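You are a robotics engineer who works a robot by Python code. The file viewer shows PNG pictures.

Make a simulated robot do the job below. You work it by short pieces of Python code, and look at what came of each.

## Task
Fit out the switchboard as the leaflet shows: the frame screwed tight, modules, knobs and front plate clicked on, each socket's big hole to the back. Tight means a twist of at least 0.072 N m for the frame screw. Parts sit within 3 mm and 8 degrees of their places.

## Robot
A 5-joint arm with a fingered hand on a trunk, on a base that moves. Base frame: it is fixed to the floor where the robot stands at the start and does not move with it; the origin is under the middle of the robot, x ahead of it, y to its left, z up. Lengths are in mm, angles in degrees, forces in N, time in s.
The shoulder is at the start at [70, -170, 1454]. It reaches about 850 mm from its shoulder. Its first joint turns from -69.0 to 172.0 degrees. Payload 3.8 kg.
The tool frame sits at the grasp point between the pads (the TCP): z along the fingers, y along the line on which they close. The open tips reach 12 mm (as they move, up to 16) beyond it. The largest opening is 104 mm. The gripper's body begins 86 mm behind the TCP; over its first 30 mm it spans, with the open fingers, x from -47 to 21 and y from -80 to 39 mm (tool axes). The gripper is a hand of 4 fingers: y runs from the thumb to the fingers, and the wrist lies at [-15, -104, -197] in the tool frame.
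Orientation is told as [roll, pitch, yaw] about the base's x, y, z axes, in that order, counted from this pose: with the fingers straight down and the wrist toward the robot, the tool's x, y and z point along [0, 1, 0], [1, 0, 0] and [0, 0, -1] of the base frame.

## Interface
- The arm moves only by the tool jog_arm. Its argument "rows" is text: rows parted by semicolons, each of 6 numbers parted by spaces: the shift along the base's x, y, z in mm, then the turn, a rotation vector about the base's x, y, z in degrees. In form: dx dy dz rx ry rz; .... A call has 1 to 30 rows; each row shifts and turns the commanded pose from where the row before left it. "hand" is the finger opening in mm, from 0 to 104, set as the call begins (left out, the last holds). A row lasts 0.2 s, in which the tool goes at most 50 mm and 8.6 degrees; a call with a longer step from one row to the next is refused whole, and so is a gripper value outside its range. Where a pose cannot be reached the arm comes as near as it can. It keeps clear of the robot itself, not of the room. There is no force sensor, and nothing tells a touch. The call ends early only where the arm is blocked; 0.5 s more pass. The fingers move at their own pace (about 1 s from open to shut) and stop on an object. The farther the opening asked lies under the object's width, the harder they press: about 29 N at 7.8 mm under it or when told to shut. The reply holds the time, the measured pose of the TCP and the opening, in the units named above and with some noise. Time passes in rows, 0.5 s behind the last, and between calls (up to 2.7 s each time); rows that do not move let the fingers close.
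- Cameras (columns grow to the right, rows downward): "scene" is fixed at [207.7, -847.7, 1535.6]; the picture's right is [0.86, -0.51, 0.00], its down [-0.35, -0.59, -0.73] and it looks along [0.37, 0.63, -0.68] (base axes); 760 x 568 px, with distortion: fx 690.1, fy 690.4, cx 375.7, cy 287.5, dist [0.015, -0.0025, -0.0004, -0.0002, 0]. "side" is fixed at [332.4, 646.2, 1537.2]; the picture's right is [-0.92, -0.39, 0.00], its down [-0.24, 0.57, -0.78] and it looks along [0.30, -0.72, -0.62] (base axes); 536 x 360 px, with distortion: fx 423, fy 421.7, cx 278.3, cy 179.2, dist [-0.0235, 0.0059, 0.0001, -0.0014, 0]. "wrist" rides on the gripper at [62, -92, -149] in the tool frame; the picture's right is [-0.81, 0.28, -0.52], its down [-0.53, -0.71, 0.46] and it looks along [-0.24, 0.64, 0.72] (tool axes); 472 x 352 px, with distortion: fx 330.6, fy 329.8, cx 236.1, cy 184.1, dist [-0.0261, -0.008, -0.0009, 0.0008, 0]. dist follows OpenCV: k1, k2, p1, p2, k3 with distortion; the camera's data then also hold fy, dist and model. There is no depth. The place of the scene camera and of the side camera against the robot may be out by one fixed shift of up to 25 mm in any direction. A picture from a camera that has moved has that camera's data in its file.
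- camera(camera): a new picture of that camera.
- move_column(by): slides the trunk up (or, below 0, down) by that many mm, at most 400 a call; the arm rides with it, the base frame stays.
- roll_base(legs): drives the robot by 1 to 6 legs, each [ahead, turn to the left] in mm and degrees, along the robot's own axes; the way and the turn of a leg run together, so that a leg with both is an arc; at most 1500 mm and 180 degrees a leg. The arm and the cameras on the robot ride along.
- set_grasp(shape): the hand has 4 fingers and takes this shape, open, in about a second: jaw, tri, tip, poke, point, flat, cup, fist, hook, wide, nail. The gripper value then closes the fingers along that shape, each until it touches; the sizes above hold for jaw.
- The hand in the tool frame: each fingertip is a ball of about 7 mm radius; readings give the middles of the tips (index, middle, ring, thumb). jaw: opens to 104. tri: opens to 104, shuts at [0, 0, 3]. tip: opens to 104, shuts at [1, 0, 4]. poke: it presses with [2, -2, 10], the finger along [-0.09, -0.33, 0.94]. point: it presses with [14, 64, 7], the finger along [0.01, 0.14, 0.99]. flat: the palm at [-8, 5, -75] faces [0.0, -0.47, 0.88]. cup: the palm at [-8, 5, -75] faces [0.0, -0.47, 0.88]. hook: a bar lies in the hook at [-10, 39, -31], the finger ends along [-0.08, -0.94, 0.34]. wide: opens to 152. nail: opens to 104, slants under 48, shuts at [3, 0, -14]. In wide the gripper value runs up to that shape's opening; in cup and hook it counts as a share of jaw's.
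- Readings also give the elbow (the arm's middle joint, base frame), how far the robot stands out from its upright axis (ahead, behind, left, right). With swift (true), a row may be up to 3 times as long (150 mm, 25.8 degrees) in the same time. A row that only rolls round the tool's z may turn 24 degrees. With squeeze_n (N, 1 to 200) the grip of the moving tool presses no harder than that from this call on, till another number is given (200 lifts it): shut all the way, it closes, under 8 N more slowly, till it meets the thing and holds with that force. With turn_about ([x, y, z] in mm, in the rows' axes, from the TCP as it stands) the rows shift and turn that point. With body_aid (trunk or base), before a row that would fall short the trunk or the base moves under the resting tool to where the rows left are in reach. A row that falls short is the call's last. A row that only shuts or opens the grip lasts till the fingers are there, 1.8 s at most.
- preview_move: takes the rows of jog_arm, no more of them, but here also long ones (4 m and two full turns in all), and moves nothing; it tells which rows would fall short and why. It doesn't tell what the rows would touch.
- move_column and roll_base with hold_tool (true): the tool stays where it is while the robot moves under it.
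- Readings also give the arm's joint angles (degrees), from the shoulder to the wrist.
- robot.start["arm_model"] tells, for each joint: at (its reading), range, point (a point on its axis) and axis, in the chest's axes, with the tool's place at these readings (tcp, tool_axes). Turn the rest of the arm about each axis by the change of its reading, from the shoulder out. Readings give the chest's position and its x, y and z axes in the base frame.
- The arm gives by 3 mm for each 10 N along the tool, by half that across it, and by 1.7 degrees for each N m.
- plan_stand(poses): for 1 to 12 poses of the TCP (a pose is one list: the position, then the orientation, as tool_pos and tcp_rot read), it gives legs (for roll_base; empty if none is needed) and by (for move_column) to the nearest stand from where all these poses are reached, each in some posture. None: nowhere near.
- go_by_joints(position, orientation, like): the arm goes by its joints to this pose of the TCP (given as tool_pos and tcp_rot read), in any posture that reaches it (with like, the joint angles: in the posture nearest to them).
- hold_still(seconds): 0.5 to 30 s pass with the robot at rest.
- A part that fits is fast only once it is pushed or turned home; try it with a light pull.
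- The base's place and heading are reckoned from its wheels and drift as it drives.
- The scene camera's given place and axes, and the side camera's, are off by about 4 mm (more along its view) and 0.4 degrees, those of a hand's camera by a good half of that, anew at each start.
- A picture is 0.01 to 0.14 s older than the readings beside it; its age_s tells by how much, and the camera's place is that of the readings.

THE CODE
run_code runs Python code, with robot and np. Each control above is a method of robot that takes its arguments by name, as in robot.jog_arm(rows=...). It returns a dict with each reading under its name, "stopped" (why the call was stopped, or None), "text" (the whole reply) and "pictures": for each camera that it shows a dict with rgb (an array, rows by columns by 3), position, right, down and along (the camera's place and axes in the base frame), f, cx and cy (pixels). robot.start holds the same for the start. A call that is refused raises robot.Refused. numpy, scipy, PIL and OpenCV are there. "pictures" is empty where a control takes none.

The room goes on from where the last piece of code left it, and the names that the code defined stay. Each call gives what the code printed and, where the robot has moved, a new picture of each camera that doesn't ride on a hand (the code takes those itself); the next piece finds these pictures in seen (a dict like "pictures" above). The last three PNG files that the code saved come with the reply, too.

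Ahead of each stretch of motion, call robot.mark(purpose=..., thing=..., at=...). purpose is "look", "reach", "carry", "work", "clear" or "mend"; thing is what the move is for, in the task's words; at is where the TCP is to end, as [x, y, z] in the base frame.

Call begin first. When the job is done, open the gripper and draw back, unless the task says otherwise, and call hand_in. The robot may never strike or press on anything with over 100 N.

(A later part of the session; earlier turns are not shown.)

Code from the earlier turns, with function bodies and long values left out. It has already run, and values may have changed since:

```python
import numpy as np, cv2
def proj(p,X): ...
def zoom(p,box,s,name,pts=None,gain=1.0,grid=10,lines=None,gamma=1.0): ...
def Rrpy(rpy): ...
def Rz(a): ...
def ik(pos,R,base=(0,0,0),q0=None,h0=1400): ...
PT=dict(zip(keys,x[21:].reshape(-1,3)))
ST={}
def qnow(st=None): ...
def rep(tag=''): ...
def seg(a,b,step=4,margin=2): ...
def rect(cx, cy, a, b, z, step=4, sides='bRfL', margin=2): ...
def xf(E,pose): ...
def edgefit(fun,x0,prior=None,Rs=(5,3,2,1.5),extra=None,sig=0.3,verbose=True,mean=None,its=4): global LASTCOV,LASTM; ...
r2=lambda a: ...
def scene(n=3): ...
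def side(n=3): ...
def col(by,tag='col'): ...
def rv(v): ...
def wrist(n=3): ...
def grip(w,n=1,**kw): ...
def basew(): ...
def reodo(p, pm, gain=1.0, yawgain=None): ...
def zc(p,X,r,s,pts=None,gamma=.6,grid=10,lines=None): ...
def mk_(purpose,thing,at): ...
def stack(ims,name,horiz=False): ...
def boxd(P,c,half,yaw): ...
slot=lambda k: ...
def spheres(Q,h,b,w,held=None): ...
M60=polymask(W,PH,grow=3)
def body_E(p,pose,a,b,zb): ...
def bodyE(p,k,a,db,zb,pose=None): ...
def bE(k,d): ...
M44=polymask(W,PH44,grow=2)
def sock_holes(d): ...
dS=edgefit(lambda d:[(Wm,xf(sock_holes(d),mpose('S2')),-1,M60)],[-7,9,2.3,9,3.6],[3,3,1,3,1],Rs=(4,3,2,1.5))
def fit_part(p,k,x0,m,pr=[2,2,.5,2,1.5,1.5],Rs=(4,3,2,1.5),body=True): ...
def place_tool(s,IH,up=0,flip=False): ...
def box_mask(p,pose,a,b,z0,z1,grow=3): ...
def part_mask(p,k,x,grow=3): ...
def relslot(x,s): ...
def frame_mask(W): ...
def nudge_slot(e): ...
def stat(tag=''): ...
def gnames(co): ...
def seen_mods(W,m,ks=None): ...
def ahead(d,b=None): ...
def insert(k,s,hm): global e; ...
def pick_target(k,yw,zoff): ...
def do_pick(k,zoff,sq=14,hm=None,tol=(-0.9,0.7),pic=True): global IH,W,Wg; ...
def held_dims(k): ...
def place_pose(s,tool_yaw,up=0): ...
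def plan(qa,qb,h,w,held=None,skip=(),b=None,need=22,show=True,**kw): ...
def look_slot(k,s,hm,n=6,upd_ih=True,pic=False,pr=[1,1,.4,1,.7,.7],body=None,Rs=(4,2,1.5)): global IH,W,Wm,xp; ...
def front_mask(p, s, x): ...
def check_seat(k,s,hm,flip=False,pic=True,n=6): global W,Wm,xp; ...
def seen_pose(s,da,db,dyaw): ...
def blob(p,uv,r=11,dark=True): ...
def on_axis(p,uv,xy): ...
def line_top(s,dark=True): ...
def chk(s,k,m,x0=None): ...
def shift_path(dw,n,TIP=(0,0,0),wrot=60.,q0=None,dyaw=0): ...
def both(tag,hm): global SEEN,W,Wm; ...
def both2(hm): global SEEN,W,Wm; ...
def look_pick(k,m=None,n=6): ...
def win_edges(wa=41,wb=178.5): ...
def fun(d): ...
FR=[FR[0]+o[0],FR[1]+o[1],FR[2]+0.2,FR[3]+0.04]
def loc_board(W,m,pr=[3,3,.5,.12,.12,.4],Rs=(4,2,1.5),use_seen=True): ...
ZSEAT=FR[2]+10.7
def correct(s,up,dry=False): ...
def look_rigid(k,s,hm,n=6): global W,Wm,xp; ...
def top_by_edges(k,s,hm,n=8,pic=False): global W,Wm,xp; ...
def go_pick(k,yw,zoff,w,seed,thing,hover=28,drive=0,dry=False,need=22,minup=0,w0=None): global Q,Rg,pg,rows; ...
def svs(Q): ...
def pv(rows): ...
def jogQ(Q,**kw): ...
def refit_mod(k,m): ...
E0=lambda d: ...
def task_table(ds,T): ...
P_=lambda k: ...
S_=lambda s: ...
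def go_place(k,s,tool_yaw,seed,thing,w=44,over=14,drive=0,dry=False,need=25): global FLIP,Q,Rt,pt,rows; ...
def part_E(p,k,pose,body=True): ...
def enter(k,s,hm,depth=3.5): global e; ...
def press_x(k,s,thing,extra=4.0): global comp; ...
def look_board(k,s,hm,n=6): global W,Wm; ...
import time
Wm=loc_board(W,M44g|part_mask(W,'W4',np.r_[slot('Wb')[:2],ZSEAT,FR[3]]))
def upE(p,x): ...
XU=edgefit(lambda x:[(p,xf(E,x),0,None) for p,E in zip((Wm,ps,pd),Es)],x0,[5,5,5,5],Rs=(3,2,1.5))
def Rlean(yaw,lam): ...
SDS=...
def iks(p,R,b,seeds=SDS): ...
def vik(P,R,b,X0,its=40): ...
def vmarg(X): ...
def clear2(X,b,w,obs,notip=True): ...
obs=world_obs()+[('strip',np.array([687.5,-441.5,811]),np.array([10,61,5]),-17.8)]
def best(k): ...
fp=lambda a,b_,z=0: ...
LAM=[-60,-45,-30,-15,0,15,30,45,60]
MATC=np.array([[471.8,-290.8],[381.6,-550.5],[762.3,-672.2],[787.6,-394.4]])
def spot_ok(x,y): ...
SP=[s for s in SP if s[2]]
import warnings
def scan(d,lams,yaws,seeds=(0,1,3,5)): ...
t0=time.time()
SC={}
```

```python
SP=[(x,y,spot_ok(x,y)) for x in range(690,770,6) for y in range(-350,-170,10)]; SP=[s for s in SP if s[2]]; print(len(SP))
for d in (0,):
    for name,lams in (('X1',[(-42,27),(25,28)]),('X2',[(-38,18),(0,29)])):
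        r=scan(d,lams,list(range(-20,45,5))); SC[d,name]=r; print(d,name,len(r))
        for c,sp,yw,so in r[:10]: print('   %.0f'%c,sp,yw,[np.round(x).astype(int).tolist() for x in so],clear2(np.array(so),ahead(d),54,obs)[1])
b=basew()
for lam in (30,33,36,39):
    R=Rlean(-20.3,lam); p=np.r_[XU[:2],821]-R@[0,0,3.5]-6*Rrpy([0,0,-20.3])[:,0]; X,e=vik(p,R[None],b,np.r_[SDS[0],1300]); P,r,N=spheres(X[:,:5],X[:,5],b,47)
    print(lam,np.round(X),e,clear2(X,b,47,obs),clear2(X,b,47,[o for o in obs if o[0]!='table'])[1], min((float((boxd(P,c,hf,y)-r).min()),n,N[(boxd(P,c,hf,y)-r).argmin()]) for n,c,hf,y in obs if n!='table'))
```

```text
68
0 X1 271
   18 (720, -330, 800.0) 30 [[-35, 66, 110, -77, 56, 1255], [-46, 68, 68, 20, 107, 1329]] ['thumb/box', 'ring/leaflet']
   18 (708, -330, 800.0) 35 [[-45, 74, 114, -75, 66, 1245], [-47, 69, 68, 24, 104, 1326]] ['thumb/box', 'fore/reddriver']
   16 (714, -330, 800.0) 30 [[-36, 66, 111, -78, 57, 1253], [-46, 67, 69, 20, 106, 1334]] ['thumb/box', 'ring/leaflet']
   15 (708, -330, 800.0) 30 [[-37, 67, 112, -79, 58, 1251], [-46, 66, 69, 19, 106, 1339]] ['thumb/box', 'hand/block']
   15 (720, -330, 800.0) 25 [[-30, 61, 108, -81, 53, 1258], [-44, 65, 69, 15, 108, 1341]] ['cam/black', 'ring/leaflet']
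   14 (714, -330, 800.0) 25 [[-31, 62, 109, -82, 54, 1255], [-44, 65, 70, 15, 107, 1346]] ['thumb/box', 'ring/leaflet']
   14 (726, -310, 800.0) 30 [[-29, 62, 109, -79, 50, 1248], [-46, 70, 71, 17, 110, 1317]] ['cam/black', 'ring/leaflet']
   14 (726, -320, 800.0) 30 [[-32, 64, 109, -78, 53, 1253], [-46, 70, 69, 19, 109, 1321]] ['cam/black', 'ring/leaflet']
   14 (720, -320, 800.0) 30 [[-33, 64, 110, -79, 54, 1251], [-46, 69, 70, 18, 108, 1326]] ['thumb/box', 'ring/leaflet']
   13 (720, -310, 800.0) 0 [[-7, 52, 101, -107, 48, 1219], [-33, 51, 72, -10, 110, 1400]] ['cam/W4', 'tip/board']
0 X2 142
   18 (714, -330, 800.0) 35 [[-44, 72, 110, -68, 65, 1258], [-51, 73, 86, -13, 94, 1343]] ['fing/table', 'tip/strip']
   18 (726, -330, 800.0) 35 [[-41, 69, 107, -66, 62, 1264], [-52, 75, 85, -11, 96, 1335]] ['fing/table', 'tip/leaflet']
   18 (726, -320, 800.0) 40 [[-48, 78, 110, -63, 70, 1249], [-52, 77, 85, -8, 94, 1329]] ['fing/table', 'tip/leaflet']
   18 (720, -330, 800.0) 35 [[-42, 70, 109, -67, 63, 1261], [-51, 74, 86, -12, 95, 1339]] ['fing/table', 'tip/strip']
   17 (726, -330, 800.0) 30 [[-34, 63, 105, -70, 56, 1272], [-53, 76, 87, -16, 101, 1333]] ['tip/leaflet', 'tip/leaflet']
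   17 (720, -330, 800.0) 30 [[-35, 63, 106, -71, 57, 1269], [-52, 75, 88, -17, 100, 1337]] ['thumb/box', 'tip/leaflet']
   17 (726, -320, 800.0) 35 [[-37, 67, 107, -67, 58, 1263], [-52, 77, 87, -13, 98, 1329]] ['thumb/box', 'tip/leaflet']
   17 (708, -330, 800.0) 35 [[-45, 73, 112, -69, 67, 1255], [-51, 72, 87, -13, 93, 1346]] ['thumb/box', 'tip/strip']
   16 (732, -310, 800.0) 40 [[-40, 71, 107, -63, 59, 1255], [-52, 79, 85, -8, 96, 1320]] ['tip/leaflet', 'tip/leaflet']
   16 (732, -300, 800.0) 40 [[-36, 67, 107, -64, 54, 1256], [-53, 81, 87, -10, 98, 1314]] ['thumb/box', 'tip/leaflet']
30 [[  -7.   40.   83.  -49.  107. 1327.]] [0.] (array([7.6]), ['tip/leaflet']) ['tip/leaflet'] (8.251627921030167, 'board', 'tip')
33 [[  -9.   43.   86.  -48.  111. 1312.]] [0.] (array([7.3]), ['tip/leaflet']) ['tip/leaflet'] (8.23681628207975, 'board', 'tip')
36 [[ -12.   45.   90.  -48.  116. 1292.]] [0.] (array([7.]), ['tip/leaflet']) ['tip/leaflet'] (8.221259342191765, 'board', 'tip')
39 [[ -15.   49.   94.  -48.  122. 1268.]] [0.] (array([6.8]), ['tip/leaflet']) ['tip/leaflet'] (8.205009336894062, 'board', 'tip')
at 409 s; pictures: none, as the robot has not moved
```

```python
robot.mark(**mk_('clear','white switch module',Wm['tp']+[0,0,32]))
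grip(49,1,squeeze_n=14); col(30); stat()
look_board('W4','Wb',M44|M60); line_top('Wb'); line_top('Wa'); line_top('black',dark=False)
stack([zoom(Wm,(0,60,320,352),5,None,gamma=.55,grid=20)],'a.png')
```

```text
grip 49 gap 47.1 tips [[10.2, 30.7, 3.8], [-8.7, 31.3, 4.1], [-25.7, -6.8, -56.5], [0.1, -32.6, 2.7]] t 410.3
 t 411.3 z 898.4 rot [1.5, -0.3, -14.9] gap 47.5 tips [10.2, 30.7, 3.8] [-8.7, 31.3, 4.1] [0.1, -32.6, 2.7] trunk 119.0
fit [(43, 29), (74, 74), (21, 8), (48, 41)]
[0.23, -1.74, 0.63, -0.02, -0.07, 0.06] tcp [ 625.2 -195.9  898.6] [  1.5  -0.3 -15.1]
tcp over frame 45.34
line [208.9, 260.17] 47 top 10.91 miss 0.87
line [111.31, 205.68] 56 top 12.91 miss 0.69
line [246.47, 271.82] 66 top 20.68 miss 0.97
at 411 s; pictures: scene, side, a.png
```

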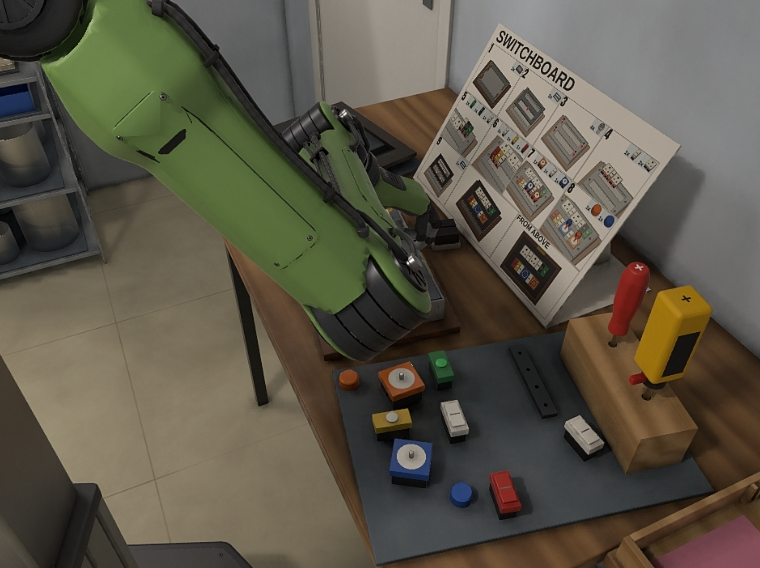

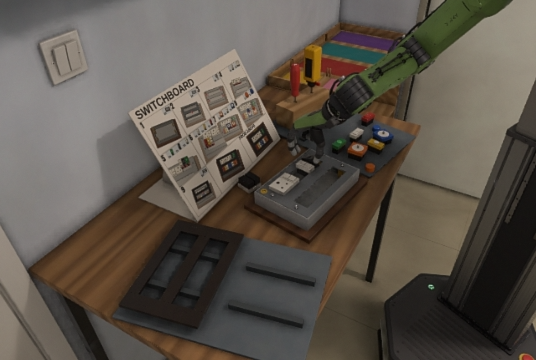

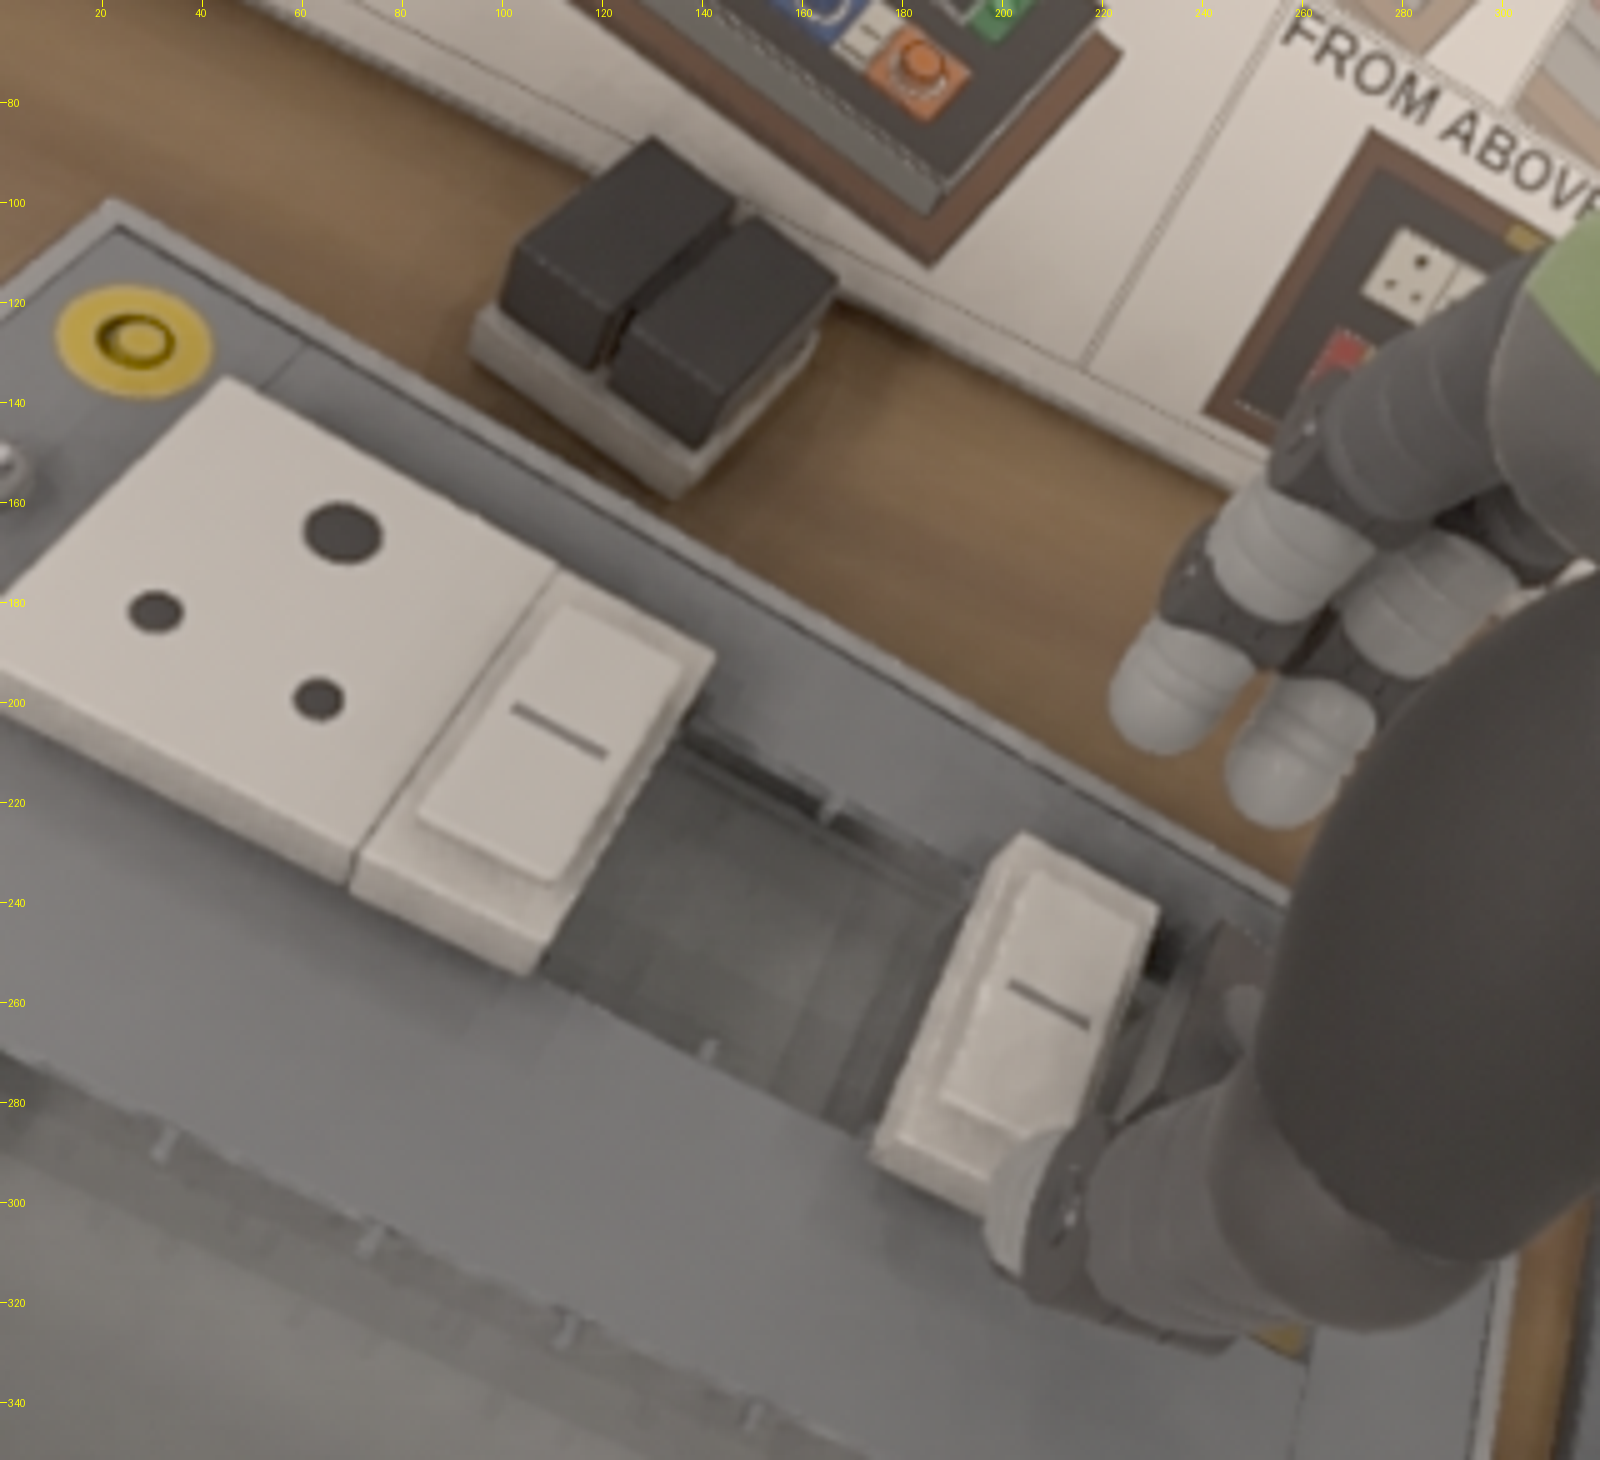

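```python
pd=side(8); ps=scene(5); W=wrist(8); Wm=loc_board(W,M44|M60)
xs=np.r_[slot('black')[:2],ZSEAT,FR[3]]; E=xf(rect(0,0,45,21.9,0,4),xs)
stack([zoom(Wm,(185,215,285,315),9,None,gamma=.4,pts=proj(Wm,E[:,:3])),zoom(pd,(275,140,335,200),15,None,gamma=.5,pts=proj(pd,E[:,:3]))],'a.png',True)
stack([zoom(Wm,(185,215,285,315),9,None,gamma=.4),zoom(pd,(275,140,335,200),15,None,gamma=.5)],'b.png',True)
```

```text
fit [(42, 30), (74, 74), (20, 8), (48, 40)]
[0.22, -1.76, 0.63, -0.01, -0.07, 0.06] tcp [ 625.2 -195.9  898.6] [  1.5  -0.3 -15.1]
at 411 s; pictures: a.png, b.png
```

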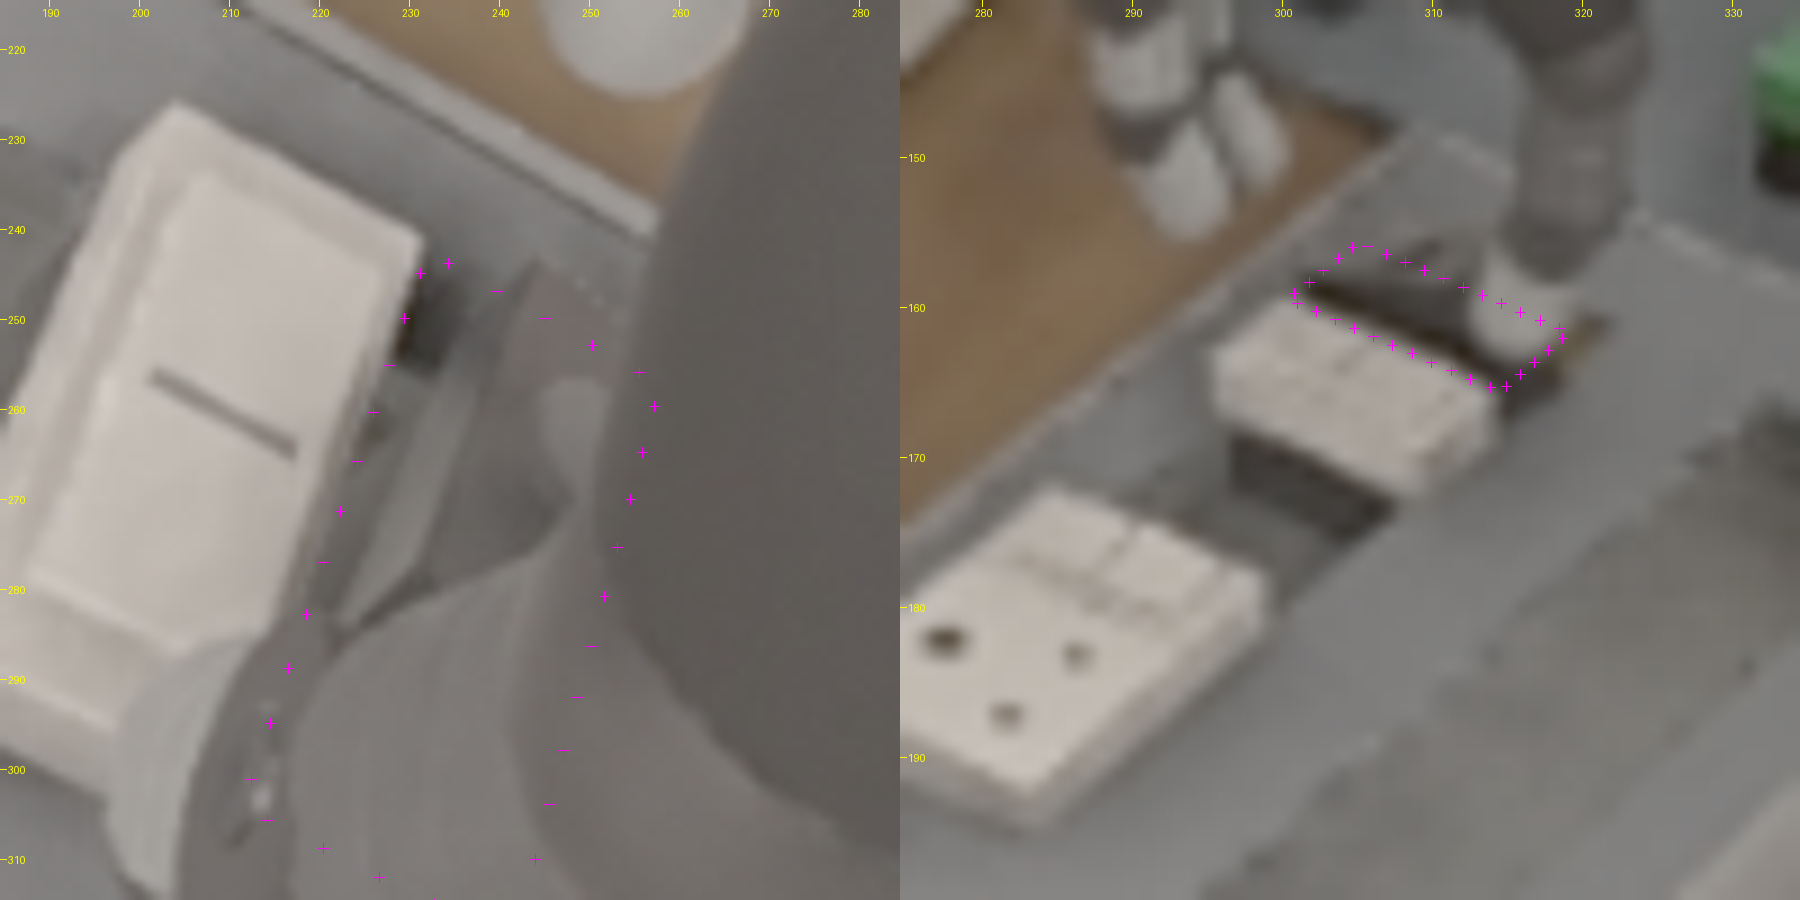

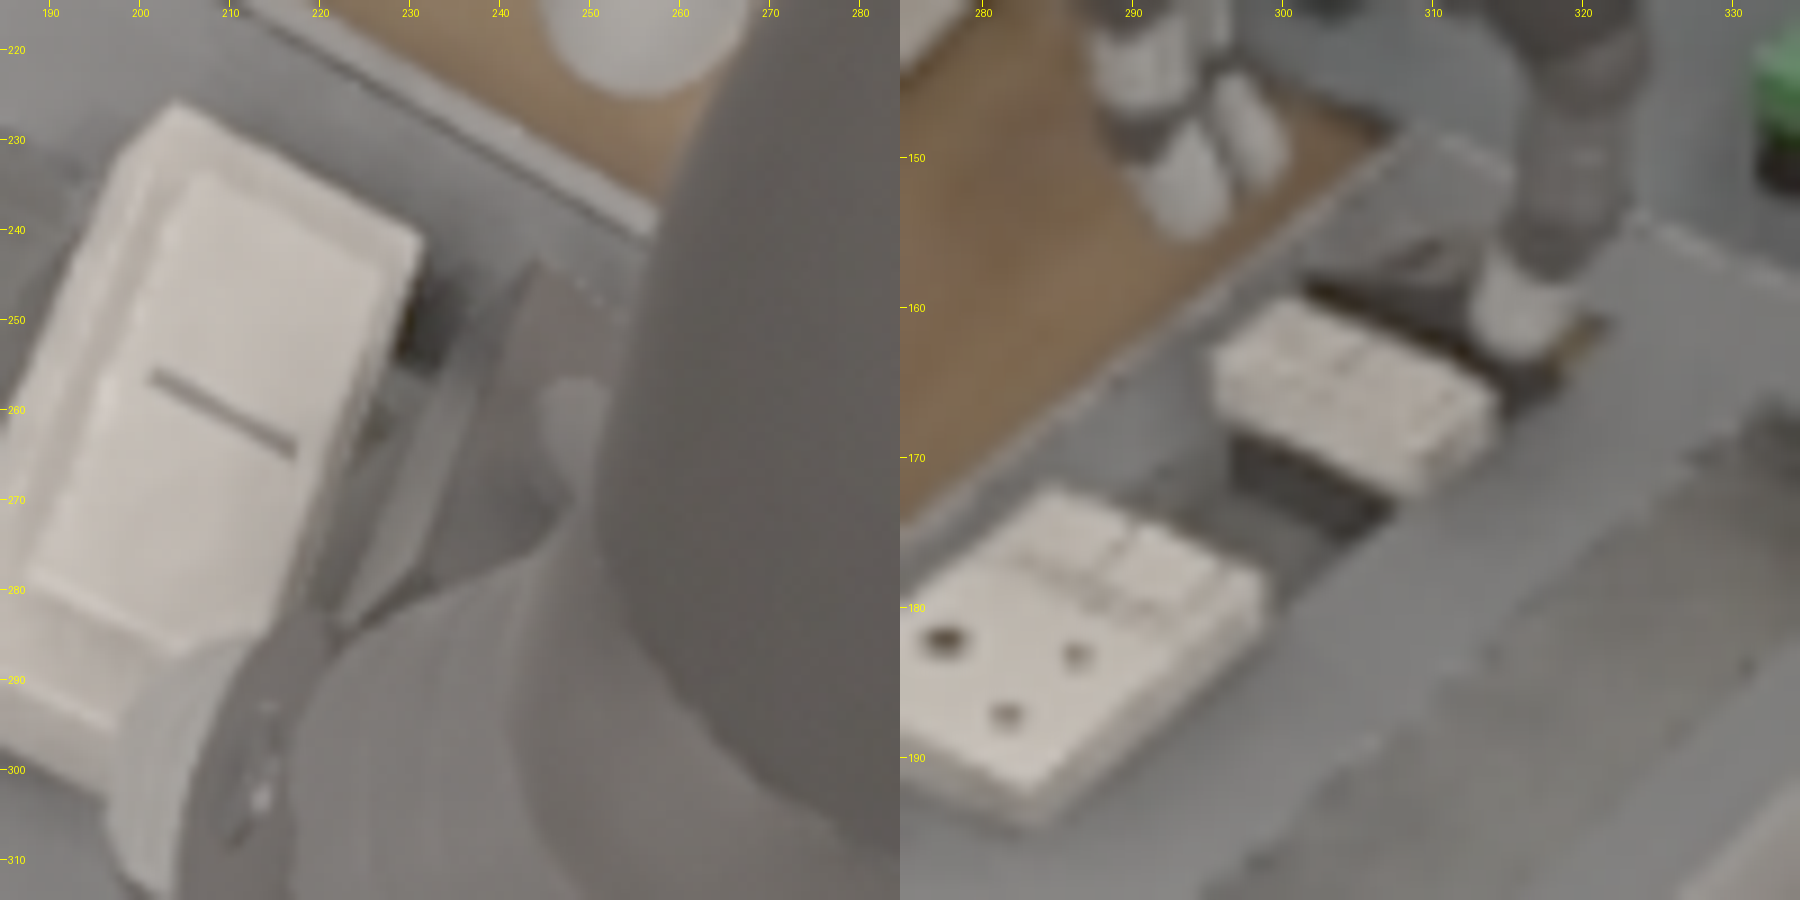

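```python
reodo(W,Wm,0.8,0.3)
# refine the socket pose with this second wrist view
x0=XU.copy(); cams=(Wm,ps,pd); Es=[upE(p,x0) for p in cams]
XU=edgefit(lambda x:[(p,xf(E,x),0,None) for p,E in zip((Wm,pd),(Es[0],Es[2]))],x0,[3,3,1,3],Rs=(2,1.5)); print(XU,np.sqrt(np.diag(LASTCOV)))
LAM1=36; yw1=XU[3]
R1=Rlean(yw1,LAM1); p1=np.r_[XU[:2],XU[2]-8.2]-R1@[0,0,3.5]-5*Rrpy([0,0,yw1])[:,0]+Rrpy([0,0,yw1])[:,1]*0.3
x1,e=ik(p1,R1,basew(),[-12,45,90,-48,116],1292); print(p1,x1,e)
h=ST['chest position'][2]
Q,rows,viol=plan(qnow(),x1[:5],h,49,need=25,show=True)
```

```text
fit [(126, 81), (111, 91)]
[ 759.6 -130.8  828.5  -21. ] [0.2 0.1 0.2 0.2]
[ 757.4 -137.5  823.1] [ -10.9   45.1   90.3  -49.2  116.1 1287.6] 3.3200815423090636e-05
plan cost 2.5 viol 0.2 rows 7 maxstep 28 mm 7.1 deg 8.1 joint
   0 [ 626. -196.  899.] tilt 2 [-15.  39. 113. -92.  90.] 22 tip W4
   1 [ 645. -189.  907.] tilt 4 [-14.  41. 112. -88.  90.] 27 tip W4
   2 [ 672. -181.  906.] tilt 8 [-14.  42. 108. -82.  92.] 29 tip W4
   3 [ 698. -172.  902.] tilt 13 [-13.  43. 103. -74.  96.] 26 tip W2
   4 [ 721. -162.  900.] tilt 20 [-12.  44.  99. -66. 101.] 31 tip W2
   5 [ 738. -151.  900.] tilt 26 [-12.  45.  95. -59. 107.] 38 tip box
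   6 [ 750. -143.  901.] tilt 32 [-11.  45.  92. -53. 112.] 35 tip leaflet
   7 [ 757. -138.  902.] tilt 36 [-11.  45.  90. -49. 116.] 29 tip leaflet
at 411 s; pictures: none, as the robot has not moved
```

```python
robot.mark(**mk_('mend','socket module that jumped out (pick it up)',p1))
jogQ(Q); rep()
W=wrist(2); d=W['tp'][2]-p1[2]-32; print(W['tp'],d); assert np.linalg.norm((W['tp']-p1)[:2])<6
col(-d); rep()
W=wrist(8); pd=side(8); ps=scene(5)
E=xf(upE(W,XU),XU)
stack([zoom(W,(100,90,340,330),4,None,gamma=.5,pts=proj(W,E[:,:3]),grid=20),zoom(pd,(275,140,335,200),15,None,gamma=.5)],'a.png',True)
```

```text
t 413.2 tcp [755.9, -134.9, 900.2] [36.1, 0.2, -20.8] gap 47.5 q [-10.9  45.1  90.2 -49.1 116.4] h 1366.0 base [  78.8 -303.1   61.6] model err [-0.2  0.7 -0.6] [-0.03, 0.05, 0.11] 
[ 757.2 -137.   900. ] 44.854764053450936
 t 414.3 tcp [754.7, -136.1, 857.1] [36.1, 0.2, -20.8] gap 47.5 q [-10.8  44.9  90.1 -49.  116.1] h 1322.2 base [  78.7 -302.    61.6] model err [-0.7 -2.4  0.9] [0.01, 0.01, -0.05]
at 414 s; pictures: scene, side, a.png
```

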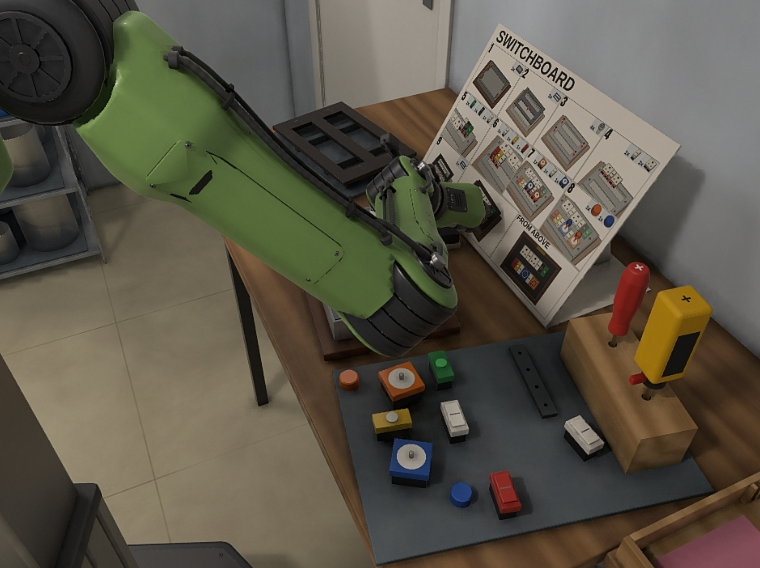

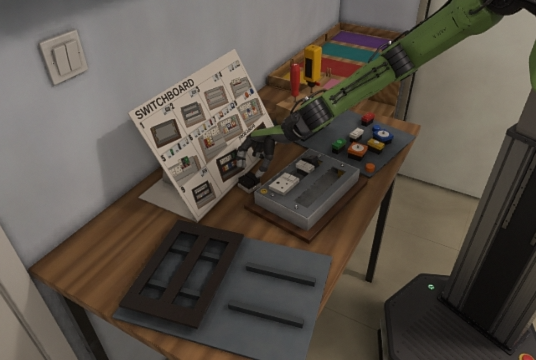

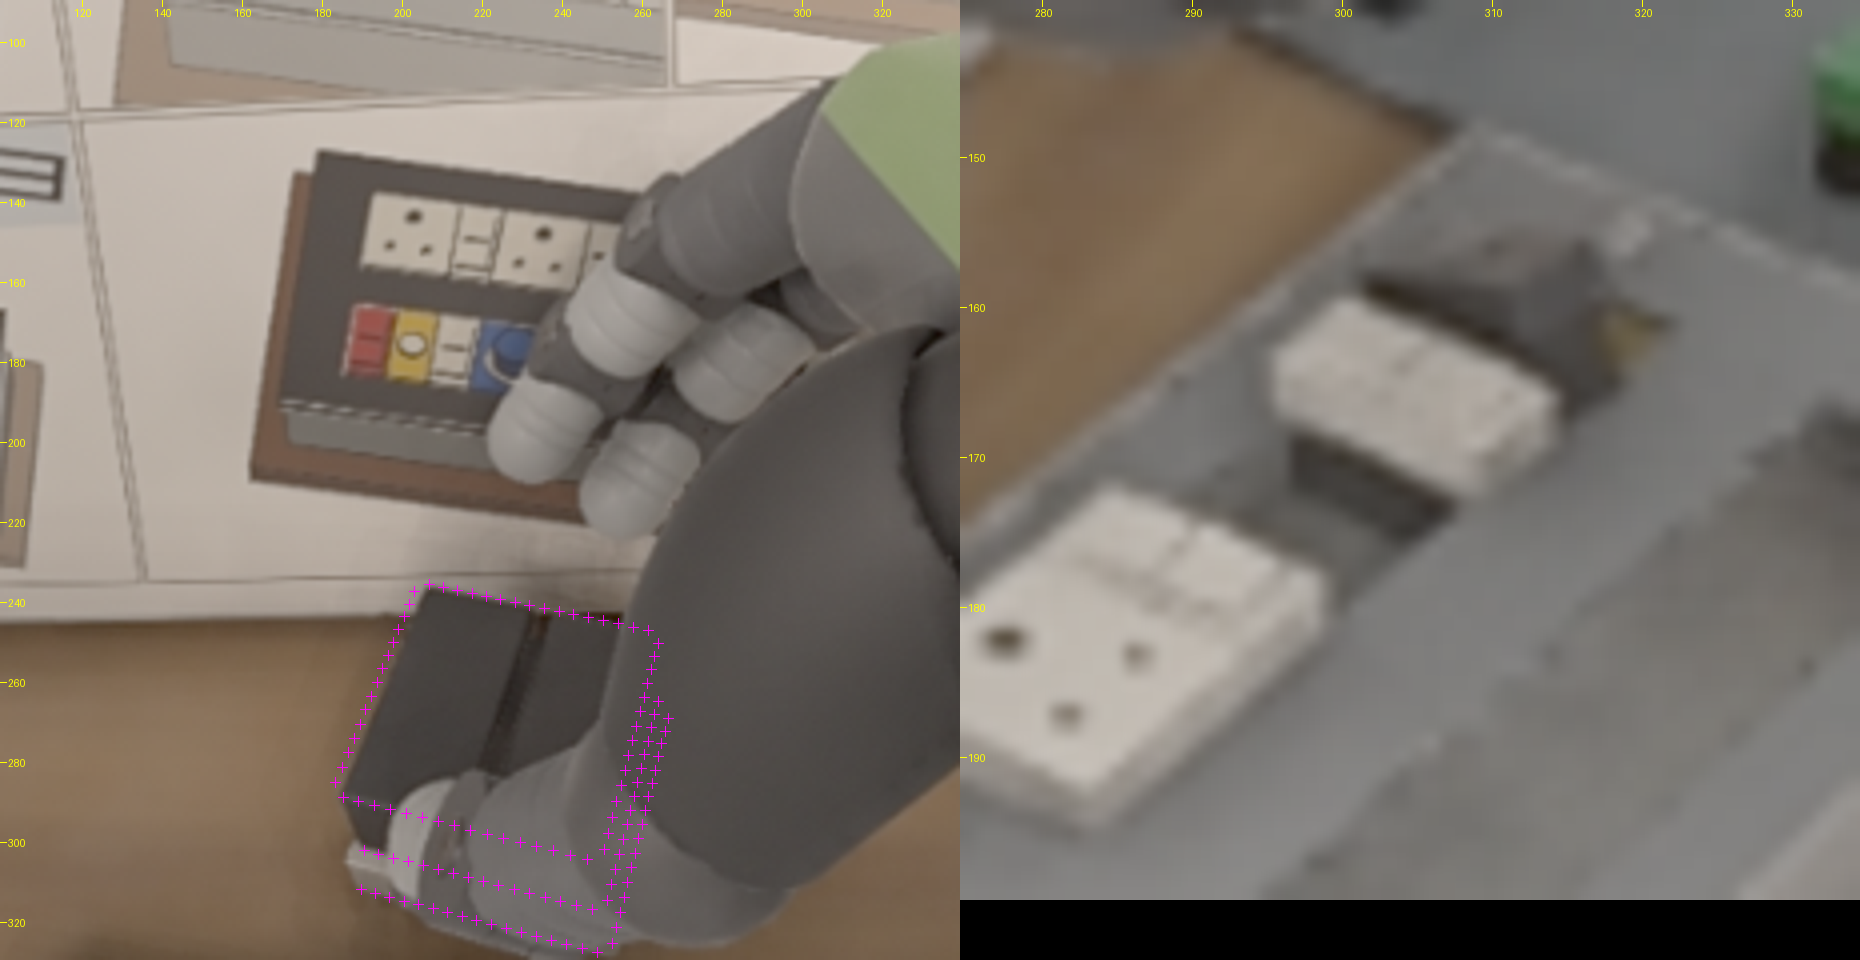

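```python
def sockE(p,pos,R):
    # all visible edges of a socket; module frame: origin middle of the face's top, z out of the face
    c=R.T@(np.array(p['position'])-pos); out=[]
    def box(a,b,z0,z1,cy=0,skip=()):
        lo=np.array([-a/2,cy-b/2,z0]); hi=np.array([a/2,cy+b/2,z1]); vs={(ax,s):(c[ax]>hi[ax] if s else c[ax]<lo[ax]) for ax in range(3) for s in (0,1)}
        for ax in range(3):
            o=[i for i in range(3) if i!=ax]
            for s0 in (0,1):
                for s1 in (0,1):
                    if vs[o[0],s0] or vs[o[1],s1]:
                        A=lo.copy(); A[o[0]]=(hi if s0 else lo)[o[0]]; A[o[1]]=(hi if s1 else lo)[o[1]]; B=A.copy(); B[ax]=hi[ax]; out.append(seg(A,B,2.5,1.5))
        return lo,hi
    bx=[box(45,44.36,-10.2,0),box(39.5,19.45,-29.3,-10.2,11.25),box(39.5,19.45,-29.3,-10.2,-11.25)]
    if c[2]>0: out.append(sock_holes(dS)) if SHOWH else None
    E=np.vstack(out); keep=np.ones(len(E),bool)
    for lo,hi in bx:
        d=c-E[:,:3]; t0=(lo+.25-E[:,:3])/d; t1=(hi-.25-E[:,:3])/d; tn=np.minimum(t0,t1).max(1); tf=np.maximum(t0,t1).min(1); keep&=~((tn<tf)&(tf>0))
    return E[keep]
SHOWH=False
def xfR(E,pos,R): return np.c_[E[:,:3]@R.T+pos,E[:,3:6]@R.T]
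def fit_sock(cams,pos,R,pr,Rs=(4,3,2,1.5),verbose=True):
    pos=np.array(pos,float); c0=np.array([0,0,-14.]); Es=[sockE(p,pos,R) for p,m in cams]
    def P(d): Rn=rv(d[3:])@R; return pos+R@c0+d[:3]-Rn@c0,Rn
    d=edgefit(lambda d:[(p,xfR(E,*P(d)),0,m) for (p,m),E in zip(cams,Es)],np.zeros(6),pr,Rs=Rs,verbose=verbose); print('d',r2(d),'sd',r2(np.sqrt(np.diag(LASTCOV)))); return P(d)
def show_sock(p,pos,R,r=60,s=7,gamma=.5): return zc(p,pos+R@[0,0,-14],r,s,pts=xfR(sockE(p,pos,R),pos,R)[:,:3],gamma=gamma,grid=20)
SPOS=np.r_[XU[:2],XU[2]-29.3]; SR=Rz(XU[3])@rv([180,0,0])
HM=M44|M60
sp_,sr_=fit_sock([(W,HM)],SPOS,SR,[3,3,.7,.1,.1,2])
print('tcp',W['tp'],'target',p1,'need',r2(Rz(-yw1)@(p1+(sp_-SPOS)-W['tp'])))
stack([show_sock(W,sp_,sr_),show_sock(pd,sp_,sr_,r=30,s=14)],'a.png',True)
```

```text
fit [(63, 47)]
d [-0.5, -1.31, -0.14, -0.02, -0.0, 0.16] sd [0.21, 0.07, 0.36, 0.1, 0.1, 0.21]
tcp [ 756.3 -138.1  856.6] target [ 757.4 -137.5  823.1] need [0.79, -0.46, -33.63]
at 414 s; pictures: a.png
```

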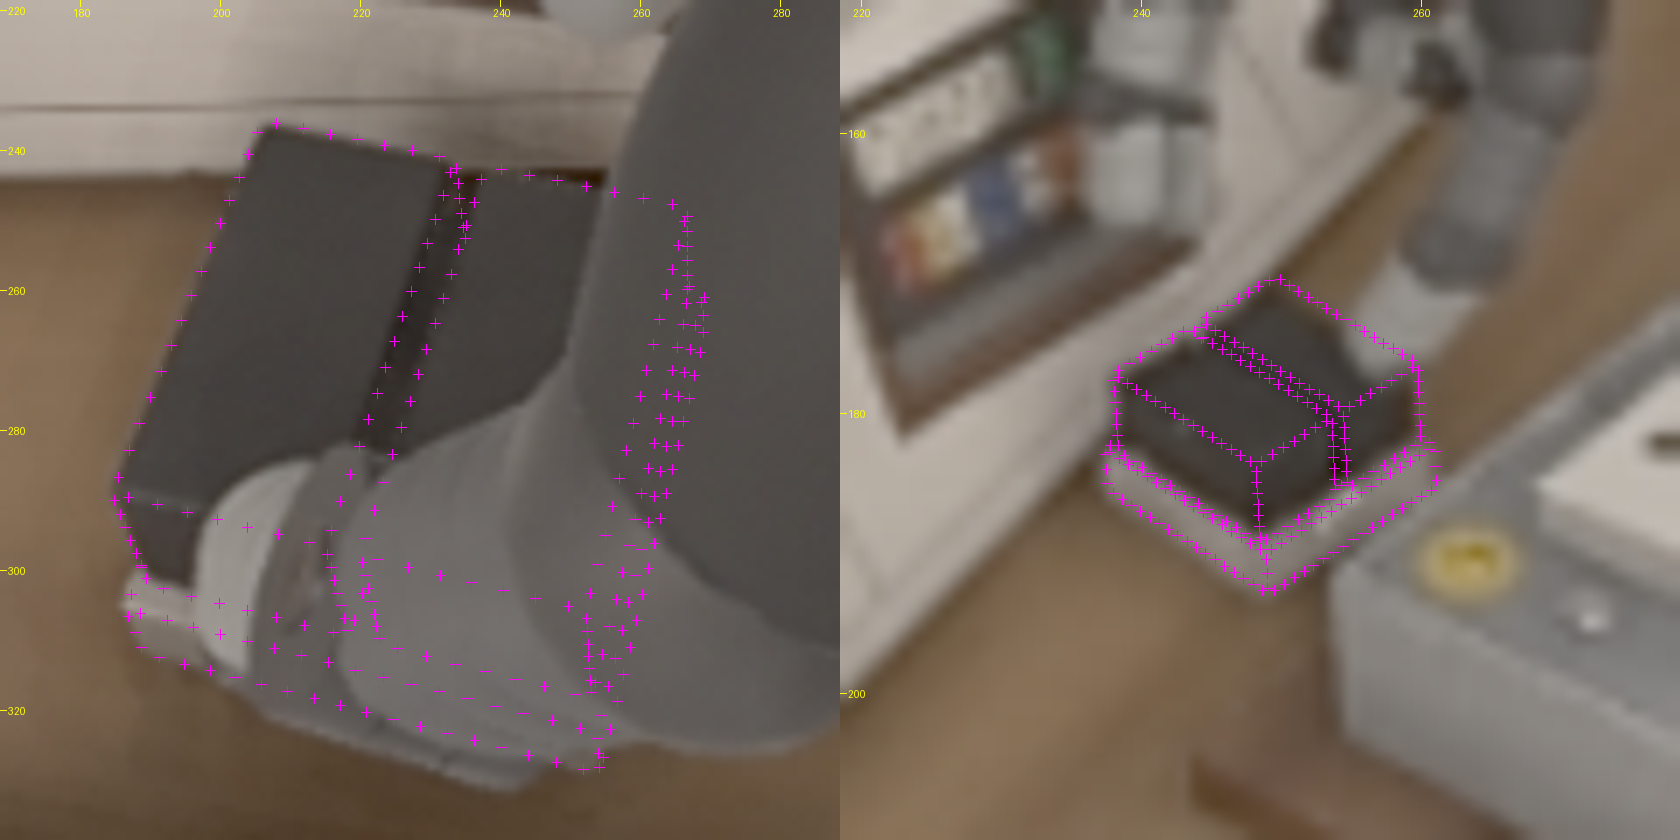

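```python
col(-33); rep()
W=wrist(6); sp2,sr2=fit_sock([(W,HM)],sp_,sr_,[3,3,1,.1,.1,1])
c=W['tp']+W['tR']@[0,0,3.5]; print('pinch rel. body top',r2(Rz(-yw1)@(c-(sp2+[0,0,29.3]))))
stack([show_sock(W,sp2,sr2),show_sock(side(5),sp2,sr2,r=30,s=14)],'a.png',True)
```

```text
t 415.4 tcp [755.2, -135.6, 824.5] [36.1, 0.1, -20.8] gap 47.4 q [-10.8  45.   90.1 -49.  116.1] h 1290.0 base [  78.4 -303.9   61.6] model err [-0.5  0.2 -0.1] [0.02, 0.0, -0.07] 
fit [(92, 67)]
d [0.56, 0.69, -1.08, -0.05, -0.04, -0.11] sd [0.16, 0.06, 0.28, 0.09, 0.09, 0.15]
pinch rel. body top [-0.98, -5.12, -5.95]
at 415 s; pictures: scene, side, a.png
```

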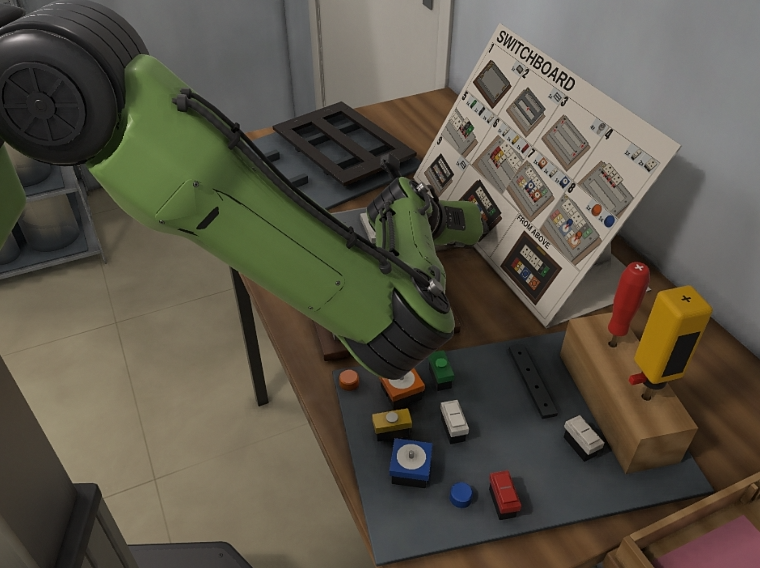

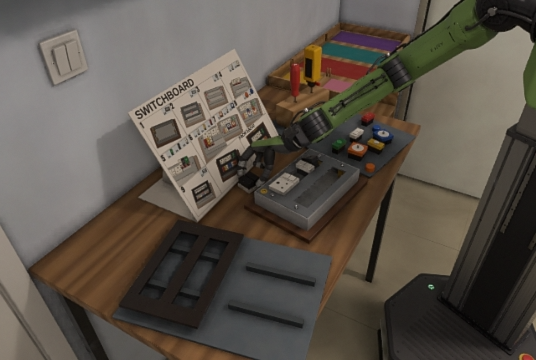

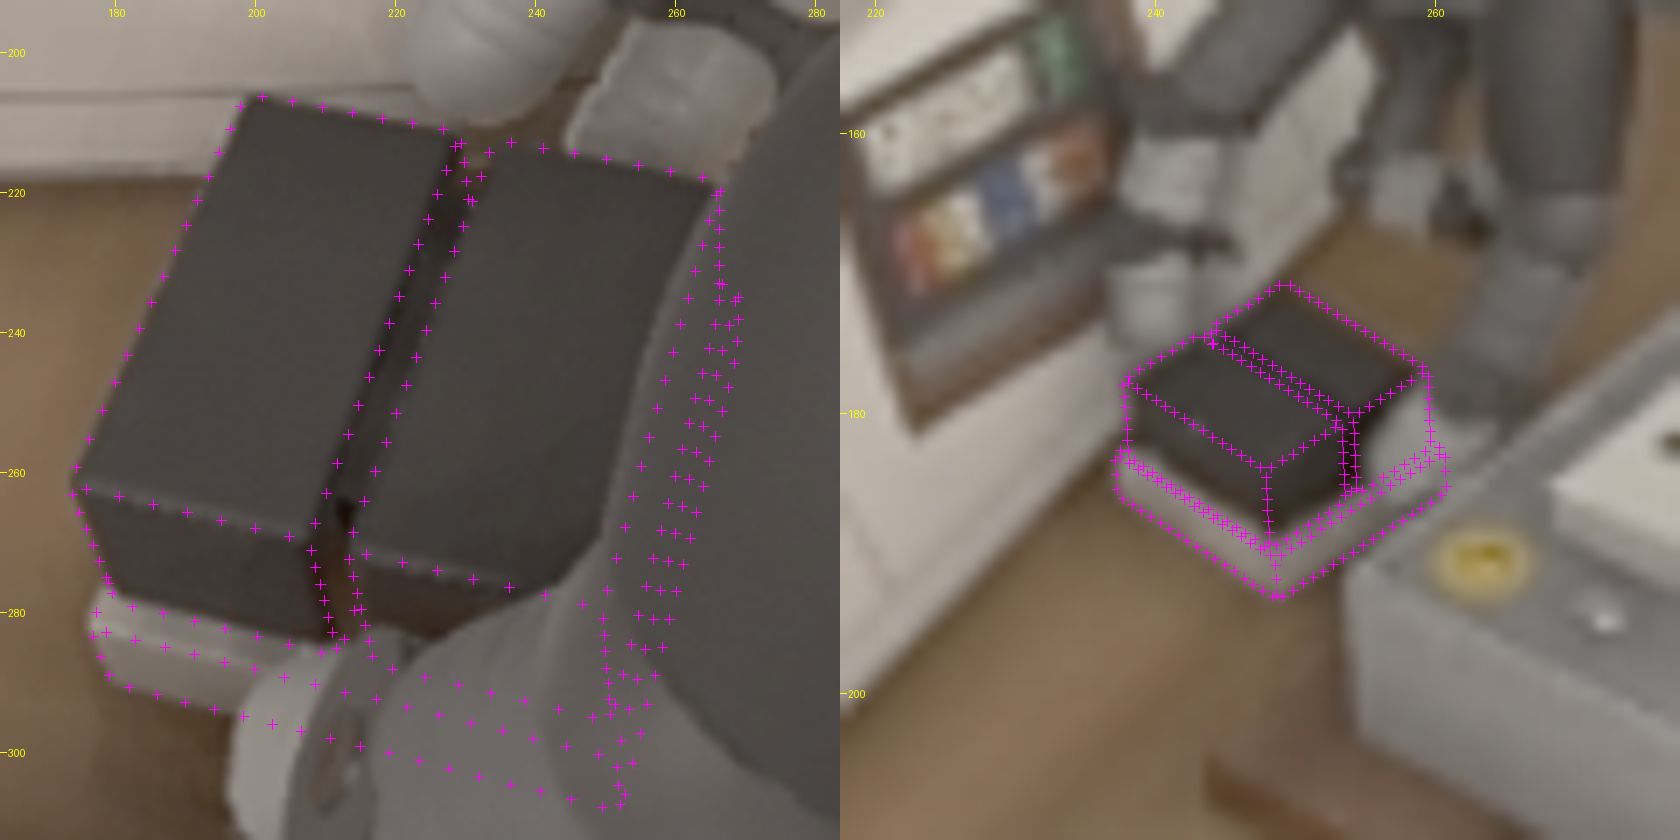

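```python
col(-2.5); stat(); grip(0,1,squeeze_n=10)
W=wrist(8); sp3,sr3=fit_sock([(W,HM)],sp2,sr2,[3,3,1.5,2,2,4])
c=W['tp']+W['tR']@[0,0,3.5]; print('pinch rel. body top',r2(Rz(-yw1)@(c-(sp3+[0,0,29.3]))))
IHS=(W['tR'].T@(sp3-W['tp']),W['tR'].T@sr3); print(IHS)
stack([show_sock(W,sp3,sr3),show_sock(side(5),sp3,sr3,r=30,s=14)],'a.png',True)
```

```text
t 415.9 z 823.3 rot [36.0, 0.1, -20.9] gap 47.5 tips [10.2, 30.7, 3.8] [-8.8, 30.9, 4.0] [0.1, -32.6, 2.7] trunk 200.0
grip 0 gap 37.7 tips [[7.7, 25.7, 4.0], [-7.6, 27.1, 5.0], [-25.7, -6.8, -56.5], [-0.7, -28.4, 3.1]] t 416.8
fit [(91, 67)]
d [-0.79, 1.02, 0.4, -0.29, 1.73, 0.32] sd [0.18, 0.08, 0.29, 0.25, 0.18, 0.16]
pinch rel. body top [0.34, -5.06, -9.26]
(array([-7.7, -0.2, 22.7]), array([[-0. , -0.8, -0.6],
       [ 1. ,  0. , -0. ],
       [ 0. , -0.6,  0.8]]))
at 417 s; pictures: scene, side, a.png
```

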